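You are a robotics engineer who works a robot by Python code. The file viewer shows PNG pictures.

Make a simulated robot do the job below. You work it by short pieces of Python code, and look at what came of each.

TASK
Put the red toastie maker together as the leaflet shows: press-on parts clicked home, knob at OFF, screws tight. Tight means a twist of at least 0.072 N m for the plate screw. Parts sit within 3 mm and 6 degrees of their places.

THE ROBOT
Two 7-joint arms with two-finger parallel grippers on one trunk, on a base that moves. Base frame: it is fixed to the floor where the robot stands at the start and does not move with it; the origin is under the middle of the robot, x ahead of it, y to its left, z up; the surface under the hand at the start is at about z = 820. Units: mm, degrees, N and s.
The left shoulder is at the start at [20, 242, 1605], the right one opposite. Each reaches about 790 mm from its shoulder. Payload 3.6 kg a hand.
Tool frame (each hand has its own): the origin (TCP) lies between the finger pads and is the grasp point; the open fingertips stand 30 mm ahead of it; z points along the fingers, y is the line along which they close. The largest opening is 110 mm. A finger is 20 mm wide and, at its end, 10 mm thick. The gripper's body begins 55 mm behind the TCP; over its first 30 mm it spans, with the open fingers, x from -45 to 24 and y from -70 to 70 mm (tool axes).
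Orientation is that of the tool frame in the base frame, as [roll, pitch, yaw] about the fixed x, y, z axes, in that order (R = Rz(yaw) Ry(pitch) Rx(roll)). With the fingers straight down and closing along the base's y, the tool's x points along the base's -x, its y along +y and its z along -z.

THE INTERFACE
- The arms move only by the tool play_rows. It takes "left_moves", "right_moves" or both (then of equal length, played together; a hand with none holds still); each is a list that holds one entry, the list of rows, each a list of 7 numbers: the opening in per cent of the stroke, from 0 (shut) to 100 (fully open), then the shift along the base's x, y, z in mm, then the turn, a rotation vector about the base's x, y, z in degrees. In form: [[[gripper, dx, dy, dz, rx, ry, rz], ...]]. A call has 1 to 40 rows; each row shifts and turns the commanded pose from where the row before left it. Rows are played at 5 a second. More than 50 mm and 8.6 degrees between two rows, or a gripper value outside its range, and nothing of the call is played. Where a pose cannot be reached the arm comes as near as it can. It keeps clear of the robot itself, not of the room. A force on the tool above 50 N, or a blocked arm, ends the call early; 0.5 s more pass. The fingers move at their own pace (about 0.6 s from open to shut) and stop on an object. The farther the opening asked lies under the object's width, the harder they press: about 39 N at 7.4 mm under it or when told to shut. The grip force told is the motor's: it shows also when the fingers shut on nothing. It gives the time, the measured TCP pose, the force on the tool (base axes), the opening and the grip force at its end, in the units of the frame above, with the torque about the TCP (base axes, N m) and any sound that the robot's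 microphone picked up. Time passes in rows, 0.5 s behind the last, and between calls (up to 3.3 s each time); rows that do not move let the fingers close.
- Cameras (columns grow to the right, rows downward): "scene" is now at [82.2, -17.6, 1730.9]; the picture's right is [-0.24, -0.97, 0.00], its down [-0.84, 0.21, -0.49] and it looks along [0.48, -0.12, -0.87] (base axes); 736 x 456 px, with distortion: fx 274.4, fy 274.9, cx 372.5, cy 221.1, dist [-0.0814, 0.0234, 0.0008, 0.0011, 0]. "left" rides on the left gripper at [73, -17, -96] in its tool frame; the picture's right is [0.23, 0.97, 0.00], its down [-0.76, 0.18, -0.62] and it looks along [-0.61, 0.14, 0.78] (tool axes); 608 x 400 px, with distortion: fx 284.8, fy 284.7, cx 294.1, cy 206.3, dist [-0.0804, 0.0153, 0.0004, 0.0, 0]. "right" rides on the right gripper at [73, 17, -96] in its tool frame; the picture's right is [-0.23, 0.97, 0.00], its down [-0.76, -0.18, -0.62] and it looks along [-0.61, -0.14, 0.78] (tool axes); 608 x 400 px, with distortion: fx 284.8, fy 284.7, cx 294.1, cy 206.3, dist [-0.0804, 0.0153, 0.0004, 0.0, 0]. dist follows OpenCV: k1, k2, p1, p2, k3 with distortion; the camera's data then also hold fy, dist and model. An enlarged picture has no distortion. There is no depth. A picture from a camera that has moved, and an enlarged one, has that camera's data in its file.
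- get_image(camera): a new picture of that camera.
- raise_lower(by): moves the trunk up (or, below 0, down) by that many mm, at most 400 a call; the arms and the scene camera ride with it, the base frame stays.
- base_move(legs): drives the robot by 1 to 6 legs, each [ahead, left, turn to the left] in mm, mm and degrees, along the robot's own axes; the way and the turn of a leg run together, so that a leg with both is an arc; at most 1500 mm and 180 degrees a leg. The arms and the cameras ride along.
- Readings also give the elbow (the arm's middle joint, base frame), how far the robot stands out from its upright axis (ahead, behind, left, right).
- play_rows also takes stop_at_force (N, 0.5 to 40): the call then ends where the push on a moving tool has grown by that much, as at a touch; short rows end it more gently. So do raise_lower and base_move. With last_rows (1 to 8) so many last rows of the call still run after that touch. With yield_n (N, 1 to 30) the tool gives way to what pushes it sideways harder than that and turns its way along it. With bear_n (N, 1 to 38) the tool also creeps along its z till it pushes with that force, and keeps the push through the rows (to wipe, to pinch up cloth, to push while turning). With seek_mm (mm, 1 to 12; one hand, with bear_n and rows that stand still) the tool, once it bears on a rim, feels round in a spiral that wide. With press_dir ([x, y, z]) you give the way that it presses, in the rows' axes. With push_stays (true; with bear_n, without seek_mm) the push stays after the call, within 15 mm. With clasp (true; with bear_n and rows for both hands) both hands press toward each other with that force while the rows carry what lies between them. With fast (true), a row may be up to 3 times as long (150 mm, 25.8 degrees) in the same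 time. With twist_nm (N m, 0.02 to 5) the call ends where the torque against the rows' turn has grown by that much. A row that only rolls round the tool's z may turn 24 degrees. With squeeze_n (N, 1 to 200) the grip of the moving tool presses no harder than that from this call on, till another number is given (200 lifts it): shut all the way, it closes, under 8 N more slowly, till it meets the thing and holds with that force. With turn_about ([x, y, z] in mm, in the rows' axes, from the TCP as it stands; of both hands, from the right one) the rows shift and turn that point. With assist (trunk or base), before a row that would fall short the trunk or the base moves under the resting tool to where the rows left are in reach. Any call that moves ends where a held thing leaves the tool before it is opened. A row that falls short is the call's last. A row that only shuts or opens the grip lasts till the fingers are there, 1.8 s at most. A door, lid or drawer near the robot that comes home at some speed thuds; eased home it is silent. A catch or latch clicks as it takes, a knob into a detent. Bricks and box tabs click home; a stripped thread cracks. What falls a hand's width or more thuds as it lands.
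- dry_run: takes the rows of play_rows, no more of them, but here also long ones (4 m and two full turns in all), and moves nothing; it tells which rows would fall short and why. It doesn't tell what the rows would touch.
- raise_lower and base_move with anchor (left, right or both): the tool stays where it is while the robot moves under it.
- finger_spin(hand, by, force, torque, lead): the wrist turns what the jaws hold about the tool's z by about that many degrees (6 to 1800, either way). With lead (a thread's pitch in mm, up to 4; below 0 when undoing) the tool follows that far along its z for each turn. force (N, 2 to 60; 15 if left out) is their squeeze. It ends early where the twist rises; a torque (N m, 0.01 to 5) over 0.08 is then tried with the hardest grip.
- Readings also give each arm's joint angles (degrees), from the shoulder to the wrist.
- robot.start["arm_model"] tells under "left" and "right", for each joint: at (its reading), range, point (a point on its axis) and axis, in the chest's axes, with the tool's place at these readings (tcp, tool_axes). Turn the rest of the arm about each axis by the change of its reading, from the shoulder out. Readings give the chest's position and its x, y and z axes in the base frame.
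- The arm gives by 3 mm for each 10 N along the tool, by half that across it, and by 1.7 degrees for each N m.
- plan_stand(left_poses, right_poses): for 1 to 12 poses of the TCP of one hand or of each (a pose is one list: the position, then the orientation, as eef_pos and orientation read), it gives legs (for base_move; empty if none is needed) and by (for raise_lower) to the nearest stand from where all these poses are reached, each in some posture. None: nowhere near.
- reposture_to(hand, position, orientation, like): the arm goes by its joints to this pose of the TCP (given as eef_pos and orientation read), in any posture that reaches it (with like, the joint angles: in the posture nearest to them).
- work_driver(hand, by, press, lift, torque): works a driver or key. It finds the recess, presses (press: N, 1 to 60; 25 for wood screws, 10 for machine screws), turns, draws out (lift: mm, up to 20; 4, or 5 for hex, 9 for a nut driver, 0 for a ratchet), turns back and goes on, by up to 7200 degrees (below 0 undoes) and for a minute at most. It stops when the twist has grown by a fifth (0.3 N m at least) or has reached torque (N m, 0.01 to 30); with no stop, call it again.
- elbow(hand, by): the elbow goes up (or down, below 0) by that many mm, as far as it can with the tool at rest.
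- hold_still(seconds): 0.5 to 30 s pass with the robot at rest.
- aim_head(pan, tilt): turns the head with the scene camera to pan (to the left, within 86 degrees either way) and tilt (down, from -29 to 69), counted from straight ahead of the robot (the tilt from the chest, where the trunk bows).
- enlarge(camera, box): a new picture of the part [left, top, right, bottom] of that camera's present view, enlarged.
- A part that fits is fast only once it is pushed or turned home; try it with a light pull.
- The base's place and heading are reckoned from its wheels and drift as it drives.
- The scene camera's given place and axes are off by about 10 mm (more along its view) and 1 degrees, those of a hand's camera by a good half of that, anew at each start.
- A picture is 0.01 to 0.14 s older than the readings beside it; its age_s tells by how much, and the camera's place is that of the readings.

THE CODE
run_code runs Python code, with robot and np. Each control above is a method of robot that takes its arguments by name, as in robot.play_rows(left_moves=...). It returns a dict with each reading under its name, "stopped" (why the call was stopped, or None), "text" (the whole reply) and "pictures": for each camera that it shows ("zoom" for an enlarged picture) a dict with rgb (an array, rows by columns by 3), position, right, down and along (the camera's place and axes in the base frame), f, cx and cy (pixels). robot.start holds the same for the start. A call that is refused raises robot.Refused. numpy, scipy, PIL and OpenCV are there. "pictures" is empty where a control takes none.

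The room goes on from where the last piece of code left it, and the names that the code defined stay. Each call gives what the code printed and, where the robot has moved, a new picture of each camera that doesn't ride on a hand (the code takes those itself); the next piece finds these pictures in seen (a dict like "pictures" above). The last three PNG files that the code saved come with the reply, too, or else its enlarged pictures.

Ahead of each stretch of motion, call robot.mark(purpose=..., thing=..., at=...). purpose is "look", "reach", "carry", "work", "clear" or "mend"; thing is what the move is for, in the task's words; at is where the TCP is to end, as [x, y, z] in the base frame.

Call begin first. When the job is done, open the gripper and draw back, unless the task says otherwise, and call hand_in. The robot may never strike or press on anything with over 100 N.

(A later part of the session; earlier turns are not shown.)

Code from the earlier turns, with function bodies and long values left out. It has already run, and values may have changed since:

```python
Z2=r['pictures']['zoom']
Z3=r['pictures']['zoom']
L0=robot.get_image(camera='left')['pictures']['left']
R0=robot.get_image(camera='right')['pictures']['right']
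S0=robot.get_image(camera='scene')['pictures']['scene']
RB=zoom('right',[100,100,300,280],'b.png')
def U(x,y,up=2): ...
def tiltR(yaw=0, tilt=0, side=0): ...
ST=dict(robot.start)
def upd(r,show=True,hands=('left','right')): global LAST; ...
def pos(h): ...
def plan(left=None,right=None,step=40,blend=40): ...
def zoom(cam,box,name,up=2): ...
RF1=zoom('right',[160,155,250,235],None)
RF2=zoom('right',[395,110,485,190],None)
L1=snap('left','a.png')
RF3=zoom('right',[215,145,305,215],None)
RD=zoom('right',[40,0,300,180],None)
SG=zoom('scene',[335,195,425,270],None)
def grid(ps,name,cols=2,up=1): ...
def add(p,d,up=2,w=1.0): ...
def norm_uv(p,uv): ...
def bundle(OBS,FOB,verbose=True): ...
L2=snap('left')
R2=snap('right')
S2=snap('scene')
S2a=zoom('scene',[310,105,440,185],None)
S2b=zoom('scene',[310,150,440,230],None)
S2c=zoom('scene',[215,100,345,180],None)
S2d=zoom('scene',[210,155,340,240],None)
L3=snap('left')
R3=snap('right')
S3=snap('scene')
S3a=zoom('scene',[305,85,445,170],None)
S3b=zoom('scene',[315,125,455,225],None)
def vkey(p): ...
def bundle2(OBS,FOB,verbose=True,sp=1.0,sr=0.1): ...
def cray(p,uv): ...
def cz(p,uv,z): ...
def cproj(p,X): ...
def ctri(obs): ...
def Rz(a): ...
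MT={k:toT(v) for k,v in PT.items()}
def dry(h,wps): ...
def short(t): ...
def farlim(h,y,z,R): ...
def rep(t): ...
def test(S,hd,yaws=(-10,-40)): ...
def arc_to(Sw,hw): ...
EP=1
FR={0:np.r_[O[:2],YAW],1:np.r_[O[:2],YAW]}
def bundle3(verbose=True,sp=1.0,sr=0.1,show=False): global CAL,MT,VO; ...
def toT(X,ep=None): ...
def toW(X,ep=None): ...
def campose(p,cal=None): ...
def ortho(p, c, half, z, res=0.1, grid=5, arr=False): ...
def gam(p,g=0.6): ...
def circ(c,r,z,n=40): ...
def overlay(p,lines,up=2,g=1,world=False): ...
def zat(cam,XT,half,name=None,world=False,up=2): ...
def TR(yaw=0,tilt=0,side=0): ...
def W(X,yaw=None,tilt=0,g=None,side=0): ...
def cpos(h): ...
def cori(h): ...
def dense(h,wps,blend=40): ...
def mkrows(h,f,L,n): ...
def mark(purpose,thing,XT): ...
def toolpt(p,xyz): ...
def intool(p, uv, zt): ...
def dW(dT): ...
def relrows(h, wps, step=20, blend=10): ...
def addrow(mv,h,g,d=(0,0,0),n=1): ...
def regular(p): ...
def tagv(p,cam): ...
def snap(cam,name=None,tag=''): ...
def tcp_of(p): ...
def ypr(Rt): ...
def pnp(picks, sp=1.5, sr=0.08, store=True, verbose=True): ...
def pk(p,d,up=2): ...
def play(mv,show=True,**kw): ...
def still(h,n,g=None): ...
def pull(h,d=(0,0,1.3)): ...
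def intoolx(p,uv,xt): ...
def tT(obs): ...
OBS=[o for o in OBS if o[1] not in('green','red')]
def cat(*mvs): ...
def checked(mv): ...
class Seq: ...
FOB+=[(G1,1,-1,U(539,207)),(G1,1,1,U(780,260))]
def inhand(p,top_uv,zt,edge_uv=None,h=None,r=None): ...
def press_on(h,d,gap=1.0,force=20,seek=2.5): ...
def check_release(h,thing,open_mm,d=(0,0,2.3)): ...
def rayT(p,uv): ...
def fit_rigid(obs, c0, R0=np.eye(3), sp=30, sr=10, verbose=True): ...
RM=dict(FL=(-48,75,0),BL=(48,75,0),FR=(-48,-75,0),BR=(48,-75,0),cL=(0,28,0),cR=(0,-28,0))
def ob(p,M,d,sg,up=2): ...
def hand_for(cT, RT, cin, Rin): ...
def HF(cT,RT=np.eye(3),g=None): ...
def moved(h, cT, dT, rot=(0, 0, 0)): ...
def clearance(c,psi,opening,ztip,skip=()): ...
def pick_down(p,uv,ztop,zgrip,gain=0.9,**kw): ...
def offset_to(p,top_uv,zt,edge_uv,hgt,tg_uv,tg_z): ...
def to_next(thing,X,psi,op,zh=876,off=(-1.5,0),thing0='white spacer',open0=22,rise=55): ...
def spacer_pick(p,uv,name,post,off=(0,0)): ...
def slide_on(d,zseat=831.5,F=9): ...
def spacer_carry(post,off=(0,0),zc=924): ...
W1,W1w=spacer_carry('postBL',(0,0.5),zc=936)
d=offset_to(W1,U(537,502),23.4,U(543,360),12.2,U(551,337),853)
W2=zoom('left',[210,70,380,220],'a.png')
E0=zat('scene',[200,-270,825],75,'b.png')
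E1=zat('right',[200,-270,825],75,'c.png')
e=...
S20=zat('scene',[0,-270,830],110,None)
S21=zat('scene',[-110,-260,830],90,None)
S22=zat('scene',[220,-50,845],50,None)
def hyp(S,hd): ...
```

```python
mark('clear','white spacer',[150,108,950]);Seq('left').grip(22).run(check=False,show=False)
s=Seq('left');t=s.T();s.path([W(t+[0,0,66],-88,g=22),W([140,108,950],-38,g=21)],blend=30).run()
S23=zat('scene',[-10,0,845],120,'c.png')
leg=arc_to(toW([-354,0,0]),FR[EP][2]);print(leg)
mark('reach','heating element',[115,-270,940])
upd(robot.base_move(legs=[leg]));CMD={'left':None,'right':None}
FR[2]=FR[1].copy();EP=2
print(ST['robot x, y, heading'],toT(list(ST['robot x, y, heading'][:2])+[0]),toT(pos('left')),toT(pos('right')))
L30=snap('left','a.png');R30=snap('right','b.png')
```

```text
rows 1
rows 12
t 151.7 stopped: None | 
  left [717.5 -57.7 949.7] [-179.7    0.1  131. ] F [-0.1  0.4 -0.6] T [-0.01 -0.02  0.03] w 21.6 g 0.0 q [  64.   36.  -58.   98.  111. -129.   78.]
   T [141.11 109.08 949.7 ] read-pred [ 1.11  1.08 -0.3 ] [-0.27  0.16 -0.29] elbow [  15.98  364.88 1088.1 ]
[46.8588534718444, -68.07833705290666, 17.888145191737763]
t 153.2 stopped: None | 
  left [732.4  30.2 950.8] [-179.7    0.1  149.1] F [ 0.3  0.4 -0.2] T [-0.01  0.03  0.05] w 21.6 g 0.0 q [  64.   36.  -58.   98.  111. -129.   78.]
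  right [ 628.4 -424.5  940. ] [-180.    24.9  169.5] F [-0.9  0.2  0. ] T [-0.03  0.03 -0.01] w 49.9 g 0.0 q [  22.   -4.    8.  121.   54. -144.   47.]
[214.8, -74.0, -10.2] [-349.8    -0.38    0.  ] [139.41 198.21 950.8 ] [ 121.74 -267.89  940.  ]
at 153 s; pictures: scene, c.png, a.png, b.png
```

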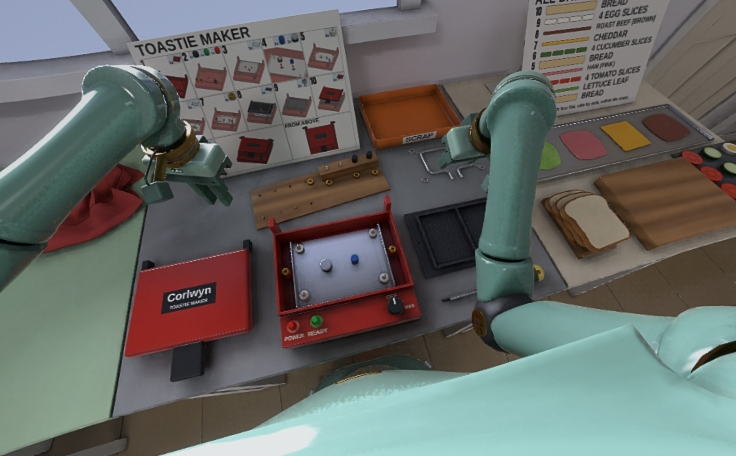

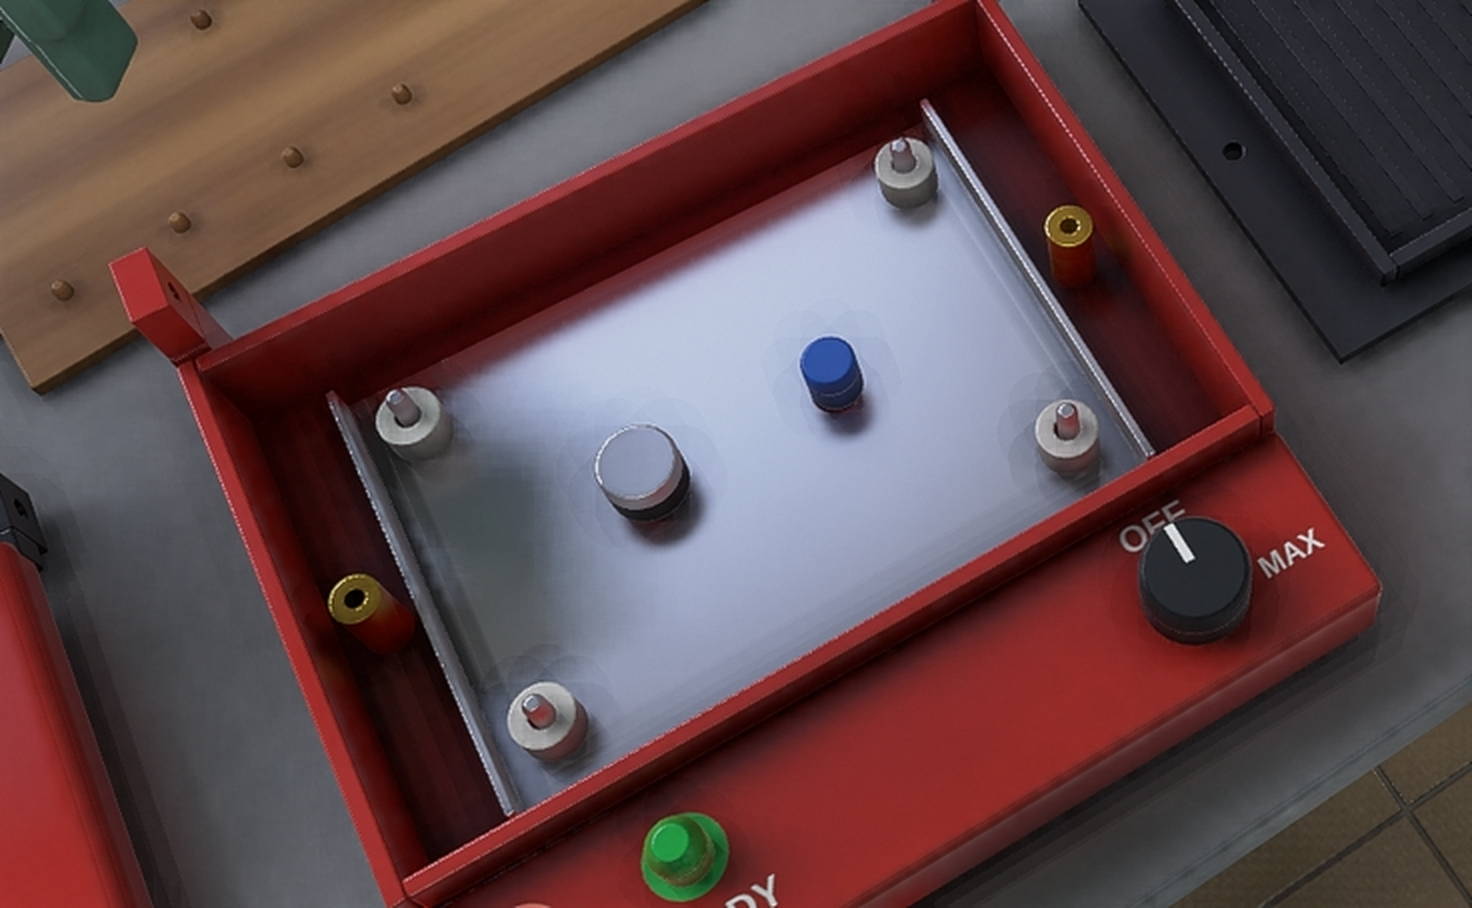

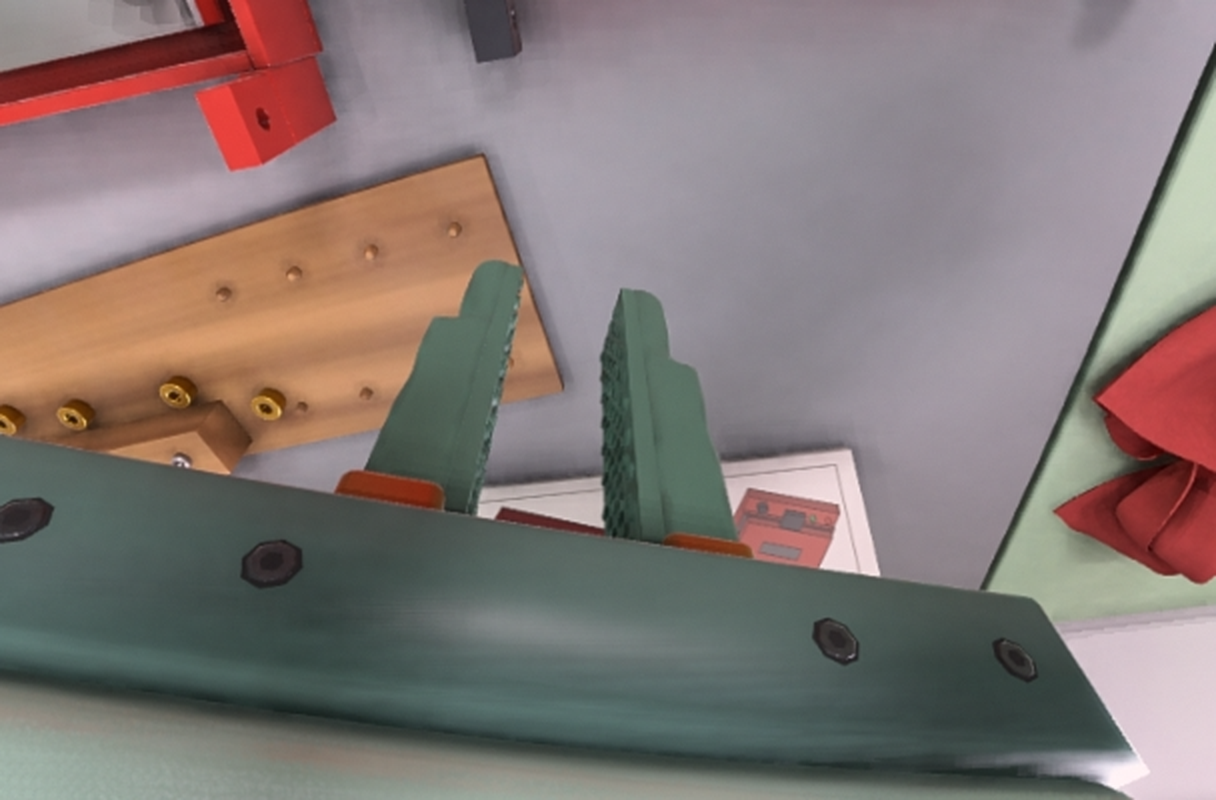

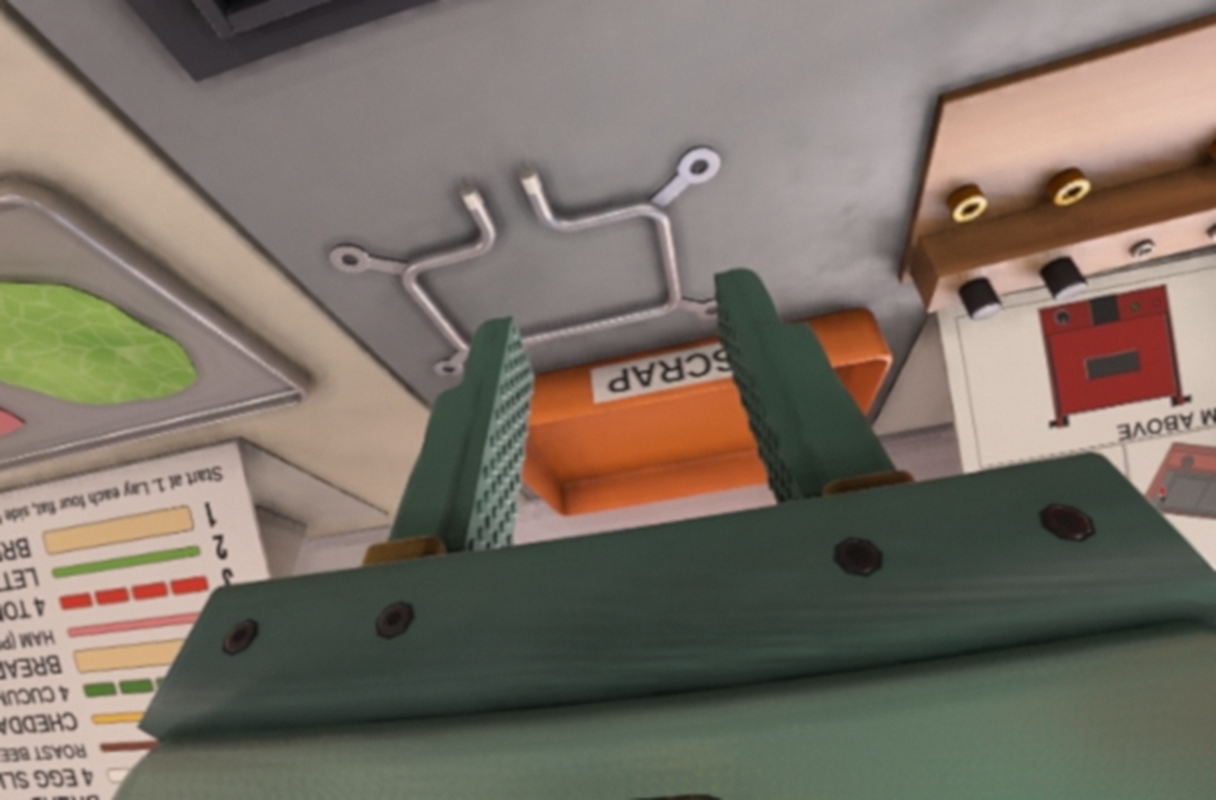

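```python
S31=zoom('scene',[255,165,435,345],'a.png');R31=zoom('right',[440,30,608,170],'b.png');R32=zoom('right',[155,60,375,200],'c.png');L31=zoom('left',[0,20,290,240],None)
```

```text
at 153 s; pictures: a.png, b.png, c.png
```

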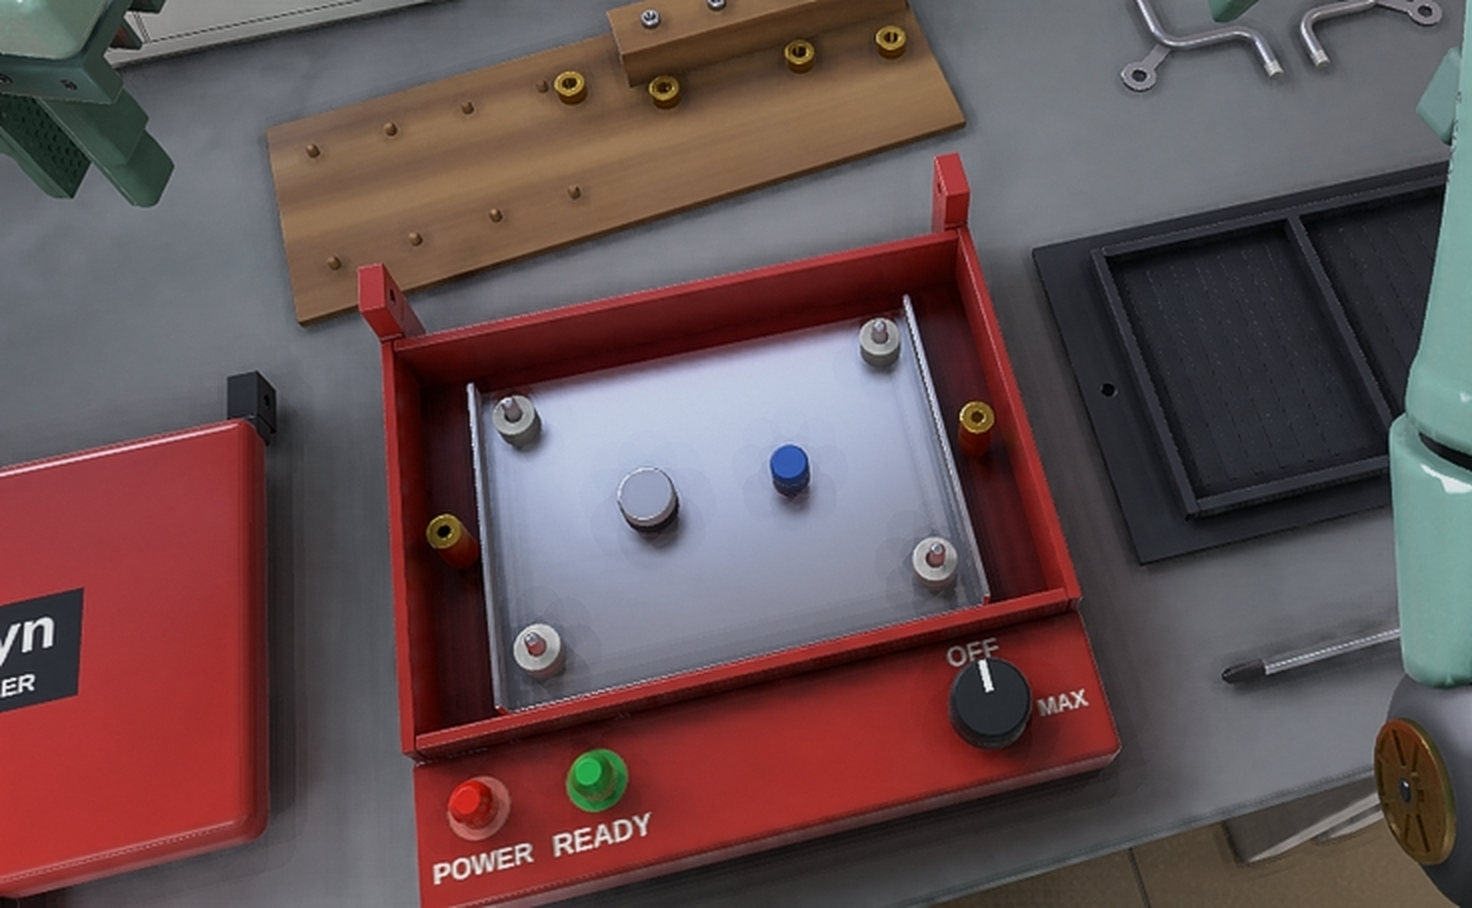

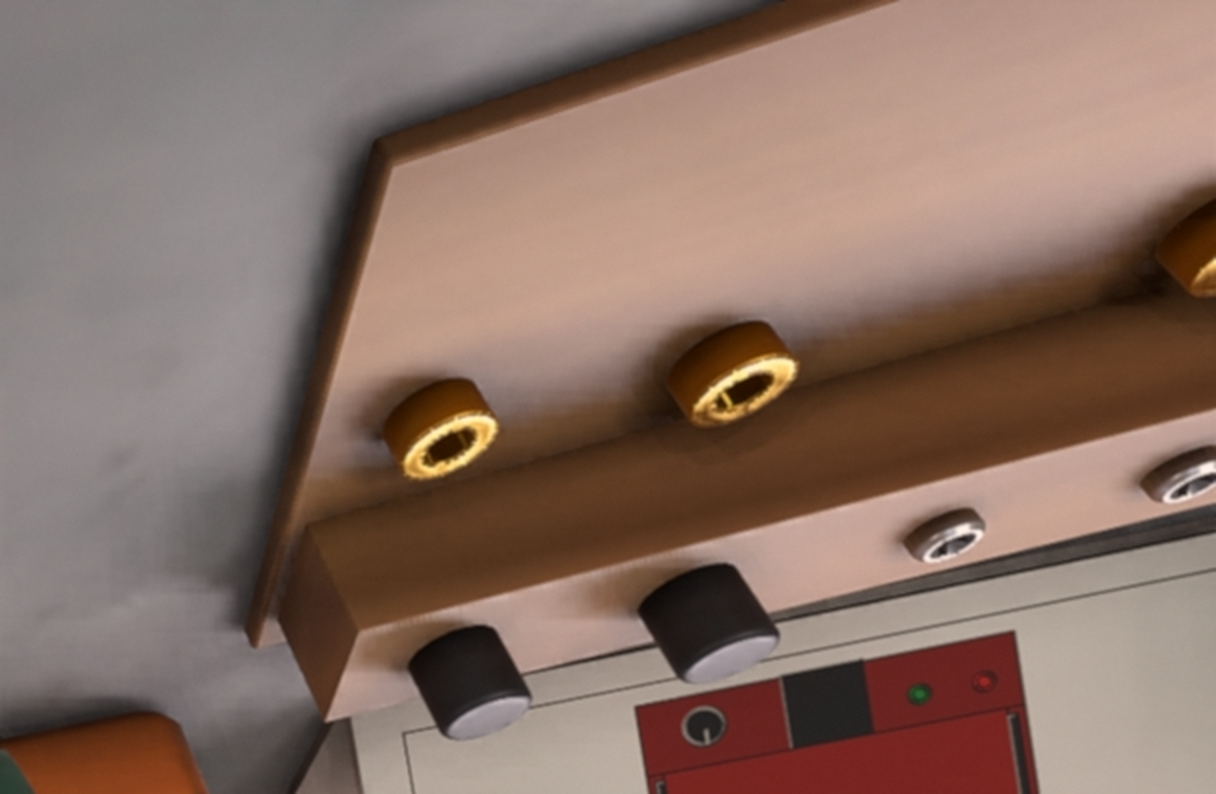

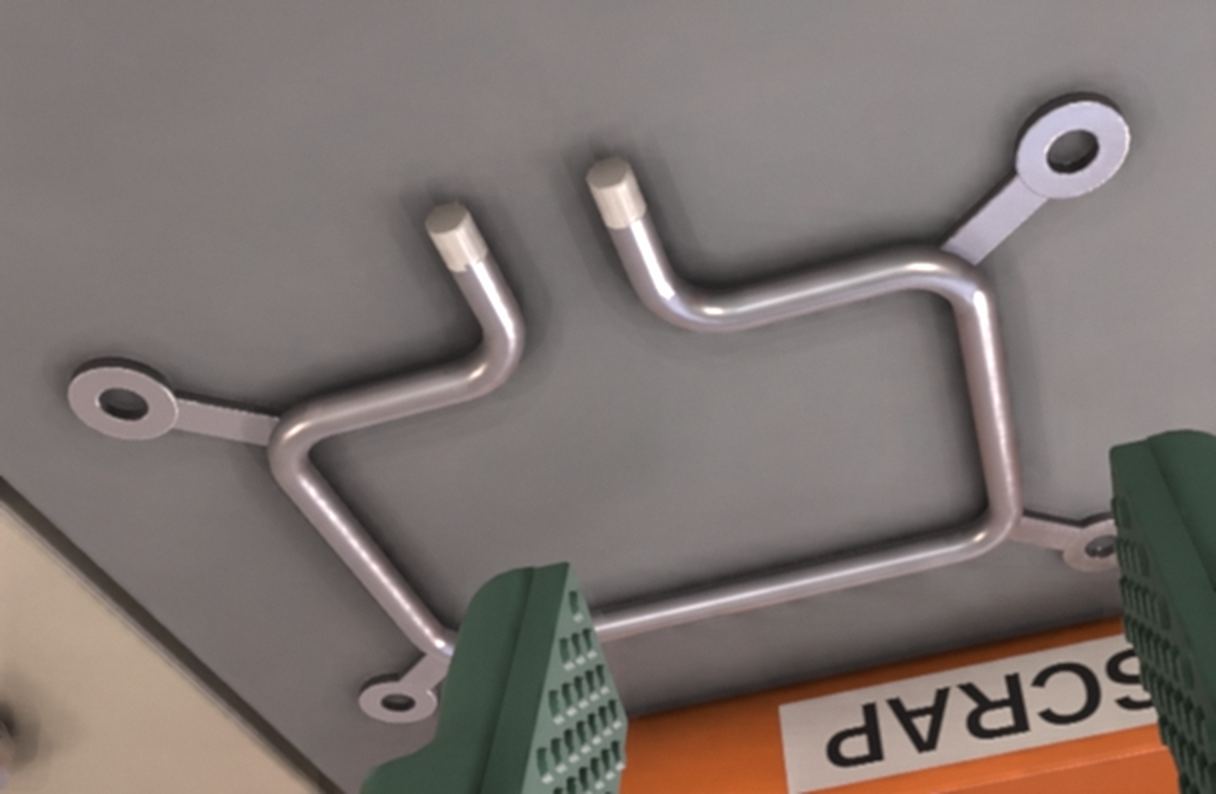

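```python
add(S31,dict(postBL=(508,403),postBR=(880,327),postFL=(532,639),postFR=(937,547),bossL=(443,531),bossR=(977,416),b1=(568,81),b2=(664,87),b3=(799,50),b4=(890,37),s1=(650,16),eFL=(1138,75),eFR=(1424,10),plholeL=(1108,389),labBR=(85,588),labFR=(78,695)))
add(R31,dict(b4=(451,446),b3=(746,391),s2=(953,543),s1=(1194,484),p2=(489,718),p1=(735,660)))
add(R32,dict(eFL=(1072,150),eFR=(123,403),eBR=(398,703),eBL=(1103,546)))
add(L30,dict(b1=(267,408),b2=(176,395),b3=(73,418),peg4=(454,232),lugL_FR=(196,95),lugL_FL=(232,89),lugL_BR=(231,170),lugL_BL=(262,165)),2,0.5)
add(E0,dict(eFL=(625,688),eBL=(316,337),eFR=(1363,320)));add(E1,dict(eFL=(798,231),eBL=(822,457),eFR=(38,521),eBR=(189,664)))
FOB+=[(R32,1,-1,U(567,562)),(R32,1,1,U(1111,447))]
OBS=[o for o in OBS if not(o[1]=='p2' and o[0] is RF3)]
bundle3(sp=0.7,sr=0.08)
print({k:MT[k].round(1).tolist() for k in('eFL','eFR','eBL','eBR','b1','b2','b3','b4','s1','s2','p1','p2','plholeL')})
EC=np.mean([MT['e'+k] for k in('FL','FR','BL','BR')],0);dd=MT['eFL']+MT['eBL']-MT['eFR']-MT['eBR'];EY=np.degrees(np.arctan2(-dd[0],dd[1]));print(EC,EY)
G=EC+Rz(EY)@[0,-33,0];print(G)
mark('reach','heating element',[G[0],G[1],851])
s=Seq('right');s.path([W([G[0]-12,G[1],925],70,3,g=88),W([G[0],G[1],900],90+EY,0,g=89),W([G[0],G[1],868],90+EY)],blend=25).run()
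E2=snap('right','a.png');E2a=zoom('right',[130,20,510,260],'b.png')
```

```text
{'left': array([ 0.16, -0.54, -0.13,  7.19,  3.82,  8.29]), 'right': array([ 0.  ,  0.1 , -0.05, -8.4 ,  1.97, -2.41]), 'scene': array([-0.02, -0.56, -0.17, -0.62, -8.08, 15.1 ])} [ 9.88 29.91  0.95] {0: array([ 560.71, -137.51,  -10.64]), 1: array([ 558.53, -138.63,  -10.75]), 2: array([ 559.75, -138.23,  -10.9 ])}
rms mrad 0.56571301734296
  off right 0 lugL_BL [-4.55  0.15]
  off right 0 bossL [4.29 0.28]
  off left 1 bossL [-3.64  1.93]
  off right 2 p1 [-0.44 -7.29]
right [ 628.95 -423.96  940.15] [-0.01  0.03 -0.    0.13  0.61  0.09]
left [732.96  30.35 949.93] [-0.   -0.01 -0.01 -0.06 -0.1   0.46]
scene None [ 0.02  0.01  0.02 -0.09  0.14 -0.06]
right [ 476.81 -456.73  940.81] [ 0.02  0.   -0.04  0.17 -0.3  -0.35]
{'eFL': [168.2, -229.5, 822.1], 'eFR': [174.5, -378.9, 822.0], 'eBL': [264.8, -225.4, 821.3], 'eBR': [272.5, -376.0, 820.7], 'b1': [216.4, 36.4, 833.7], 'b2': [203.9, -6.7, 833.4], 'b3': [210.3, -72.5, 833.9], 'b4': [208.9, -116.7, 834.0], 's1': [230.0, -6.6, 854.1], 's2': [233.7, -38.3, 854.2], 'p1': [237.6, -73.6, 864.7], 'p2': [242.3, -109.6, 865.0], 'plholeL': [12.1, -164.1, 825.1]}
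[ 220.01 -302.44  821.54] 2.685491735674232
[ 221.55 -335.41  821.54]
rows 18
t 157.2 stopped: None | 
  right [ 714.6 -510.   867.9] [179.9  -0.1 -98.1] F [ 0.2  0.  -0.1] T [ 0.03 -0.02 -0.03] w 88.5 g 0.0 q [  49.   20.  -15.   63.   71. -128.  -43.]
   T [ 222.34 -335.79  867.9 ] read-pred [ 0.79 -0.38 -0.1 ] [-0.08  0.11  0.11] elbow [ -65.79 -339.84 1021.5 ]
at 157 s; pictures: scene, a.png, b.png
```

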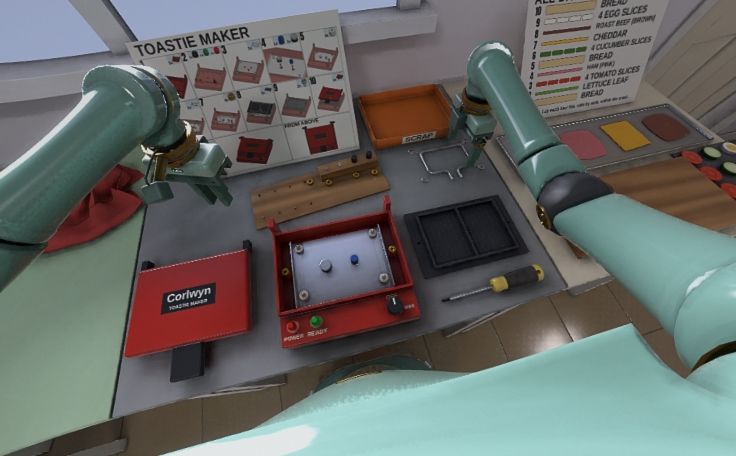

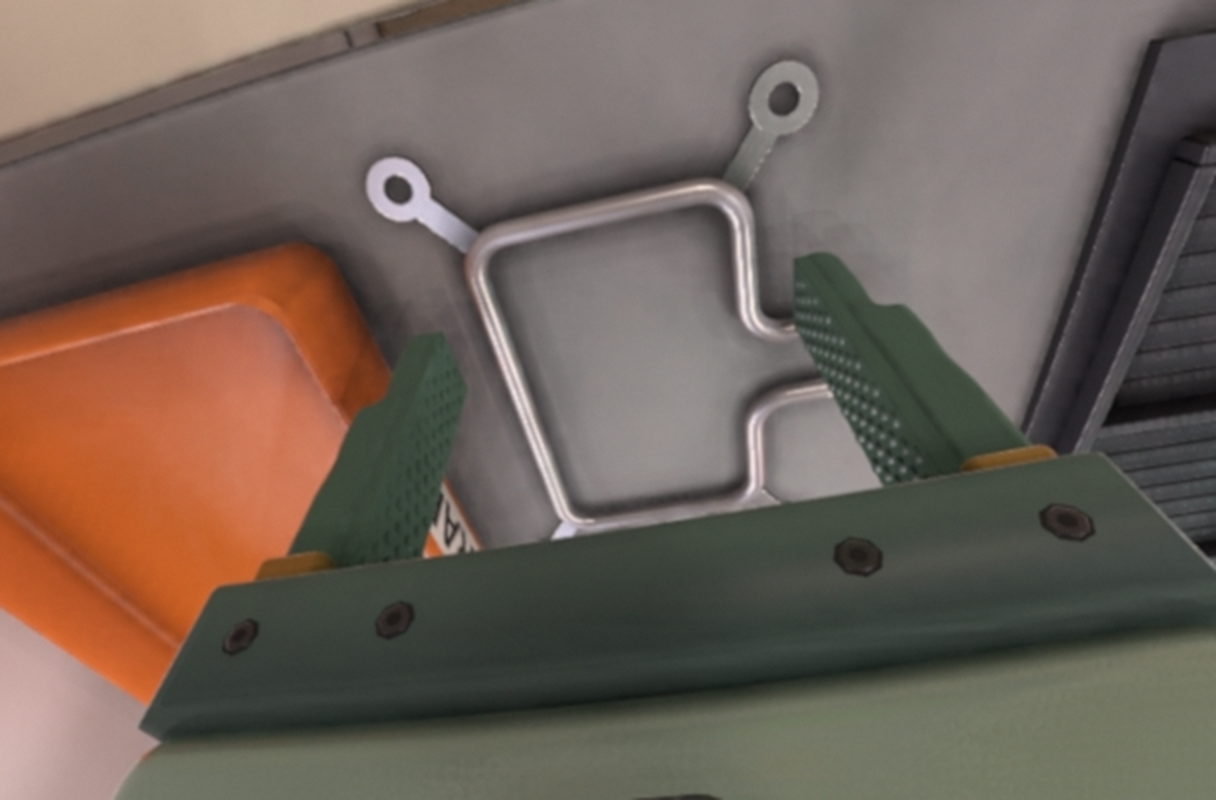

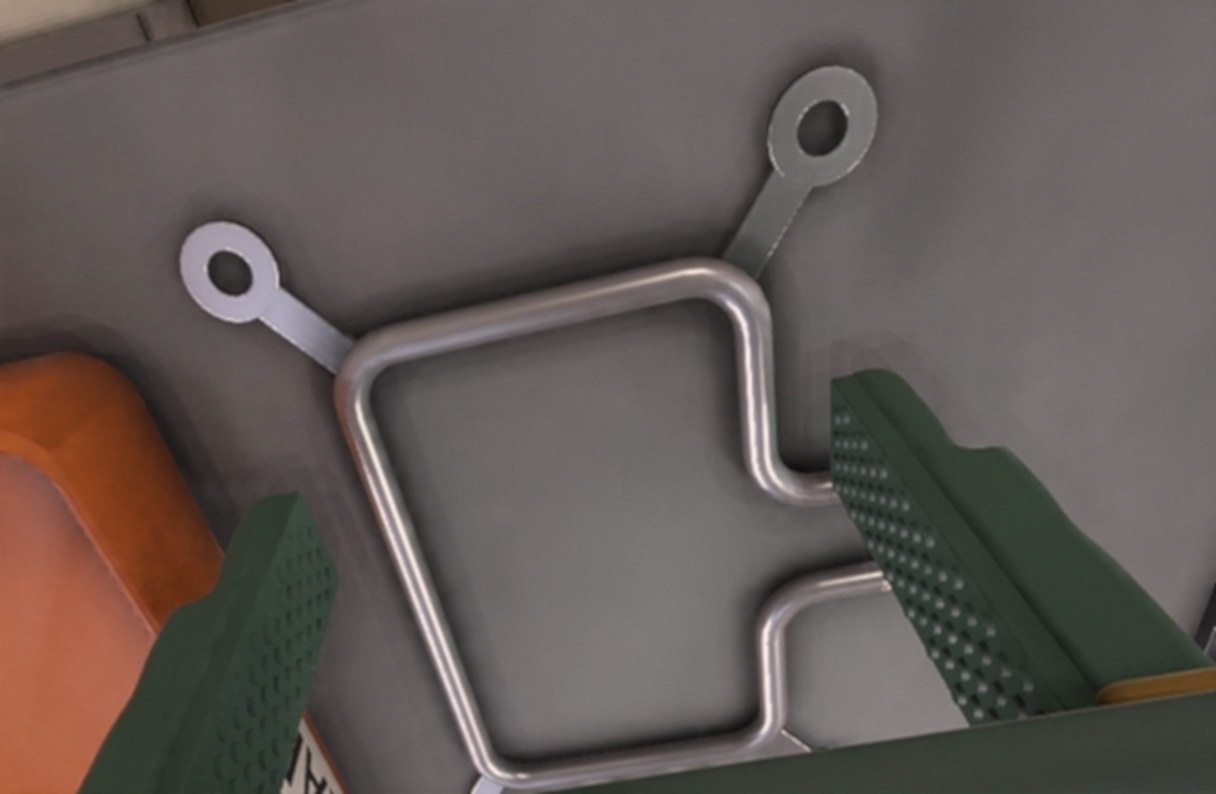

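```python
add(E2a,dict(eFR=(822,128),eBR=(229,272)));FOB+=[(E2a,1,-1,U(300,492)),(E2a,1,1,U(832,377))]
bundle3(sp=0.7,sr=0.08,verbose=False)
print({k:MT[k].round(1).tolist() for k in('eFL','eFR','eBL','eBR')})
EC=np.mean([MT['e'+k] for k in('FL','FR','BL','BR')],0);dd=MT['eFL']+MT['eBL']-MT['eFR']-MT['eBR'];EY=np.degrees(np.arctan2(-dd[0],dd[1]))
P,Rt=tcp_of(E2a);G=EC+Rz(EY)@[0,-33.5,0];print(EC,EY,P,ypr(Rt),G)
d=np.r_[(G-P)[:2],851.5-P[2]];print(d)
s=Seq('right');t=s.T();s.path([W(t+d*[1,1,0.3],90+EY),W(t+d)],step=5,blend=3).run(stop_at_force=4)
print(toT(snap('right')['P']))
E3a=zoom('right',[130,20,510,260],'b.png')
```

```text
{'eFL': [168.3, -229.6, 821.8], 'eFR': [175.2, -379.6, 821.2], 'eBL': [265.0, -225.5, 821.1], 'eBR': [271.6, -375.8, 821.1]}
[ 220.03 -302.62  821.3 ] 2.588639141408836 [ 221.7  -334.95  868.09] [92.75 -0.01 -0.03] [ 221.54 -336.09  821.3 ]
[ -0.16  -1.14 -16.59]
rows 5
t 158.8 stopped: None | 
  right [ 712.4 -511.   852.1] [180.   -0.1 -98.1] F [ 0.6 -0.1  0.9] T [-0.03 -0.03 -0.03] w 88.5 g 0.0 q [  49.   20.  -16.   61.   69. -123.  -46.]
   T [ 220.28 -336.98  852.1 ] read-pred [-1.02 -0.65  0.69] [-0.1   0.01  0.2 ] elbow [ -65.66 -341.28 1023.  ]
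[ 221.22 -336.61  851.65]
at 159 s; pictures: scene, b.png
```

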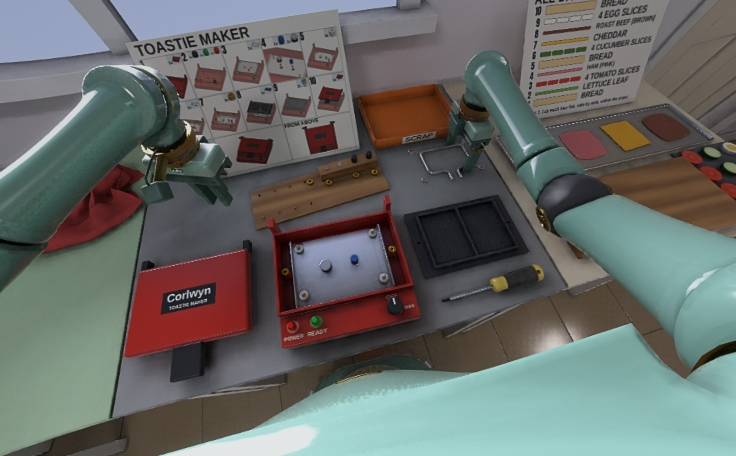

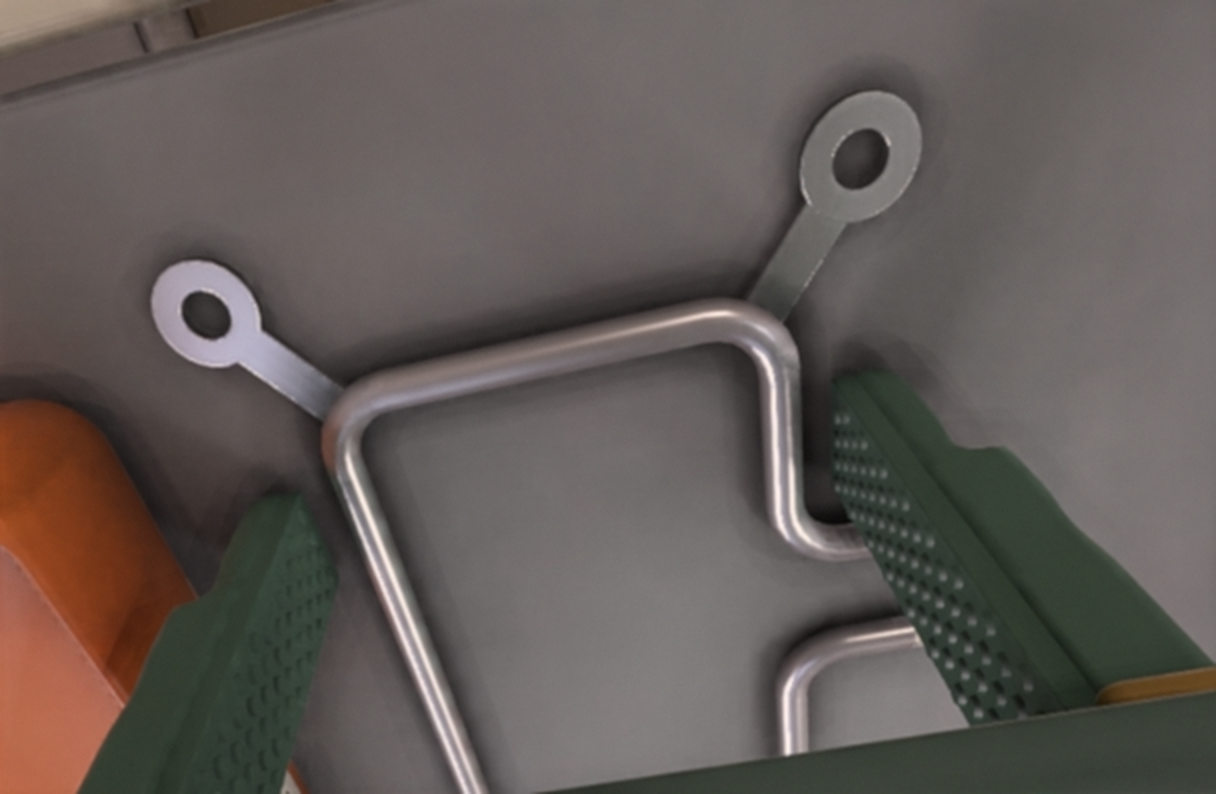

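```python
for z in (28,29,30,31):
    a=intool(E3a,U(860,158),z);b=intool(E3a,U(205,314),z);print(z,np.linalg.norm(a-b),(a+b)/2)
print('hole dia',np.linalg.norm(intool(E3a,U(832,160),30)-intool(E3a,U(889,156),30)))
print('tube',intool(E3a,U(783,450),28.5),intool(E3a,U(383,560),28.5))
```

```text
28 95.04850796893122 [42.09  0.83 28.  ]
29 95.79444888624607 [41.83  0.77 29.  ]
30 96.54038980356096 [41.58  0.71 30.  ]
31 97.28633072087585 [41.32  0.64 31.  ]
hole dia 7.680049119359264
tube [-0.39 36.71 28.5 ] [ -6.46 -35.43  28.5 ]
at 159 s; pictures: none, as the robot has not moved
```

```python
Seq('right').grip(0).run(check=False)
assert 74<ST['right_gripper_width']<81
mark('carry','heating element',[0,-33.5,875])
s=Seq('right');t=s.T();s.path([W(t+[0,0,25]),W([t[0]-25,t[1]+15,935])],step=28,blend=15).run()
E4a=zoom('right',[130,20,510,260],'b.png');E4=snap('right');S33=zat('scene',[196,-288,905],100,'a.png')
```

```text
rows 1
t 159.7 stopped: None | 
  right [ 711.9 -511.   852.3] [180.    0.  -98.1] F [0.9 0.5 1.7] T [0.06 0.13 0.04] w 76.9 g 38.9 q [  49.   20.  -16.   61.   69. -124.  -46.]
   T [ 219.79 -337.08  852.3 ] read-pred [-1.51 -0.74  0.89] [-0.  -0.   0.2] elbow [ -65.66 -341.28 1023.  ]
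rows 5
t 161.8 stopped: None | 
  right [ 693.3 -491.2  937.8] [179.9  -0.1 -98.1] F [ 0.8 -1.5 -1.7] T [-0.05  0.01  0.  ] w 76.9 g 38.7 q [  49.   25.  -18.   79.   98. -153.  -16.]
   T [ 197.78 -321.15  937.8 ] read-pred [1.48 0.19 2.8 ] [-0.08  0.11  0.2 ] elbow [ -73.15 -361.06 1028.6 ]
at 162 s; pictures: scene, b.png, a.png
```

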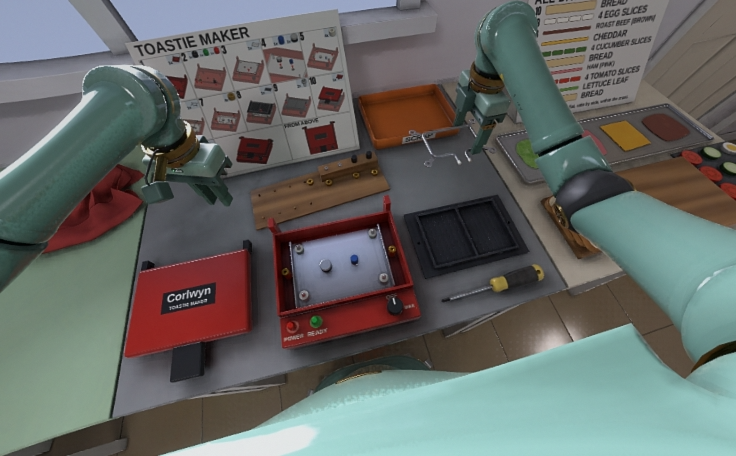

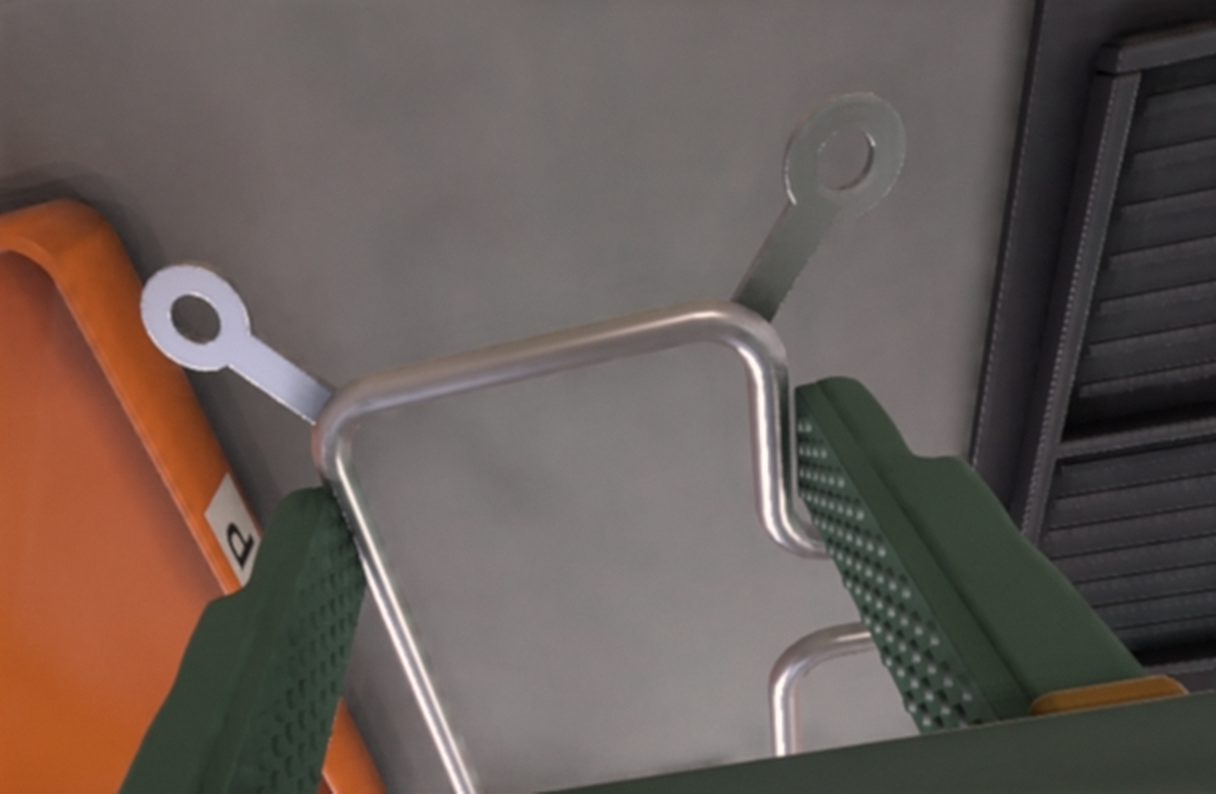

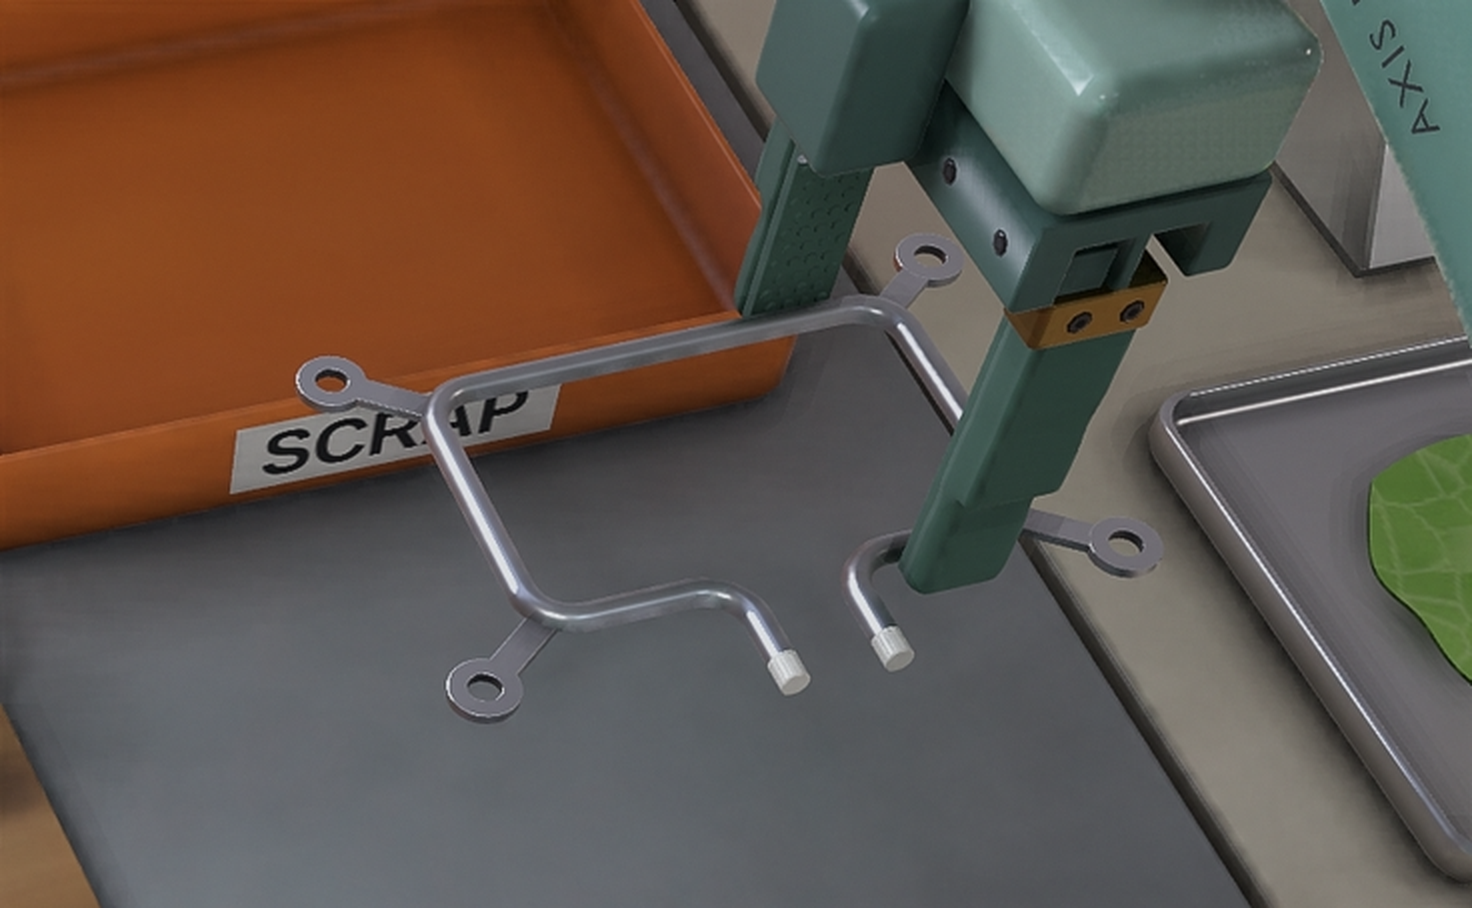

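```python
c2,R2_=fit_rigid(ob(E4a,RM,dict(FR=(845,159),BR=(195,318)),0.15)+ob(S33,RM,dict(BL=(330,379),BR=(928,256),FR=(1125,543),FL=(484,686)),0.8),[196,-288,907],Rz(2.6),sr=np.array([0.5,0.5,5]))
P,Rt=tcp_of(E4a);cin=Rt.T@(c2-P);Rin=Rt.T@R2_;print('in tool',cin,ypr(Rt))
s=Seq('right');s.path([HF([20,-40,906]),HF([0,0,900]),HF([0,0,861])],step=35,blend=18).run()
E5a=zoom('right',[130,20,510,260],'b.png');E5=snap('right');S34=zat('scene',[-5,0,855],105,'a.png')
```

```text
rigid [ 197.21 -287.42  907.27] rot [-0.12  0.01  2.78] res [0.3 0.4 0.5 1.1 1.  0.5]
in tool [-33.26  -1.13  29.77] [92.79 -0.01 -0.05]
rows 15
t 165.3 stopped: None | 
  right [ 552.4 -170.8  893.8] [ 179.6    0.1 -101. ] F [-0.9  0.1 -0.8] T [-0.02 -0.02  0.02] w 76.9 g 39.2 q [  52.   17.  -70.  113.  104. -138.   45.]
   T [ -1.11 -33.14 893.8 ] read-pred [0.01 0.16 3.07] [ 0.1   0.39 -0.12] elbow [ -60.68 -307.33 1016.1 ]
at 165 s; pictures: scene, b.png, a.png
```

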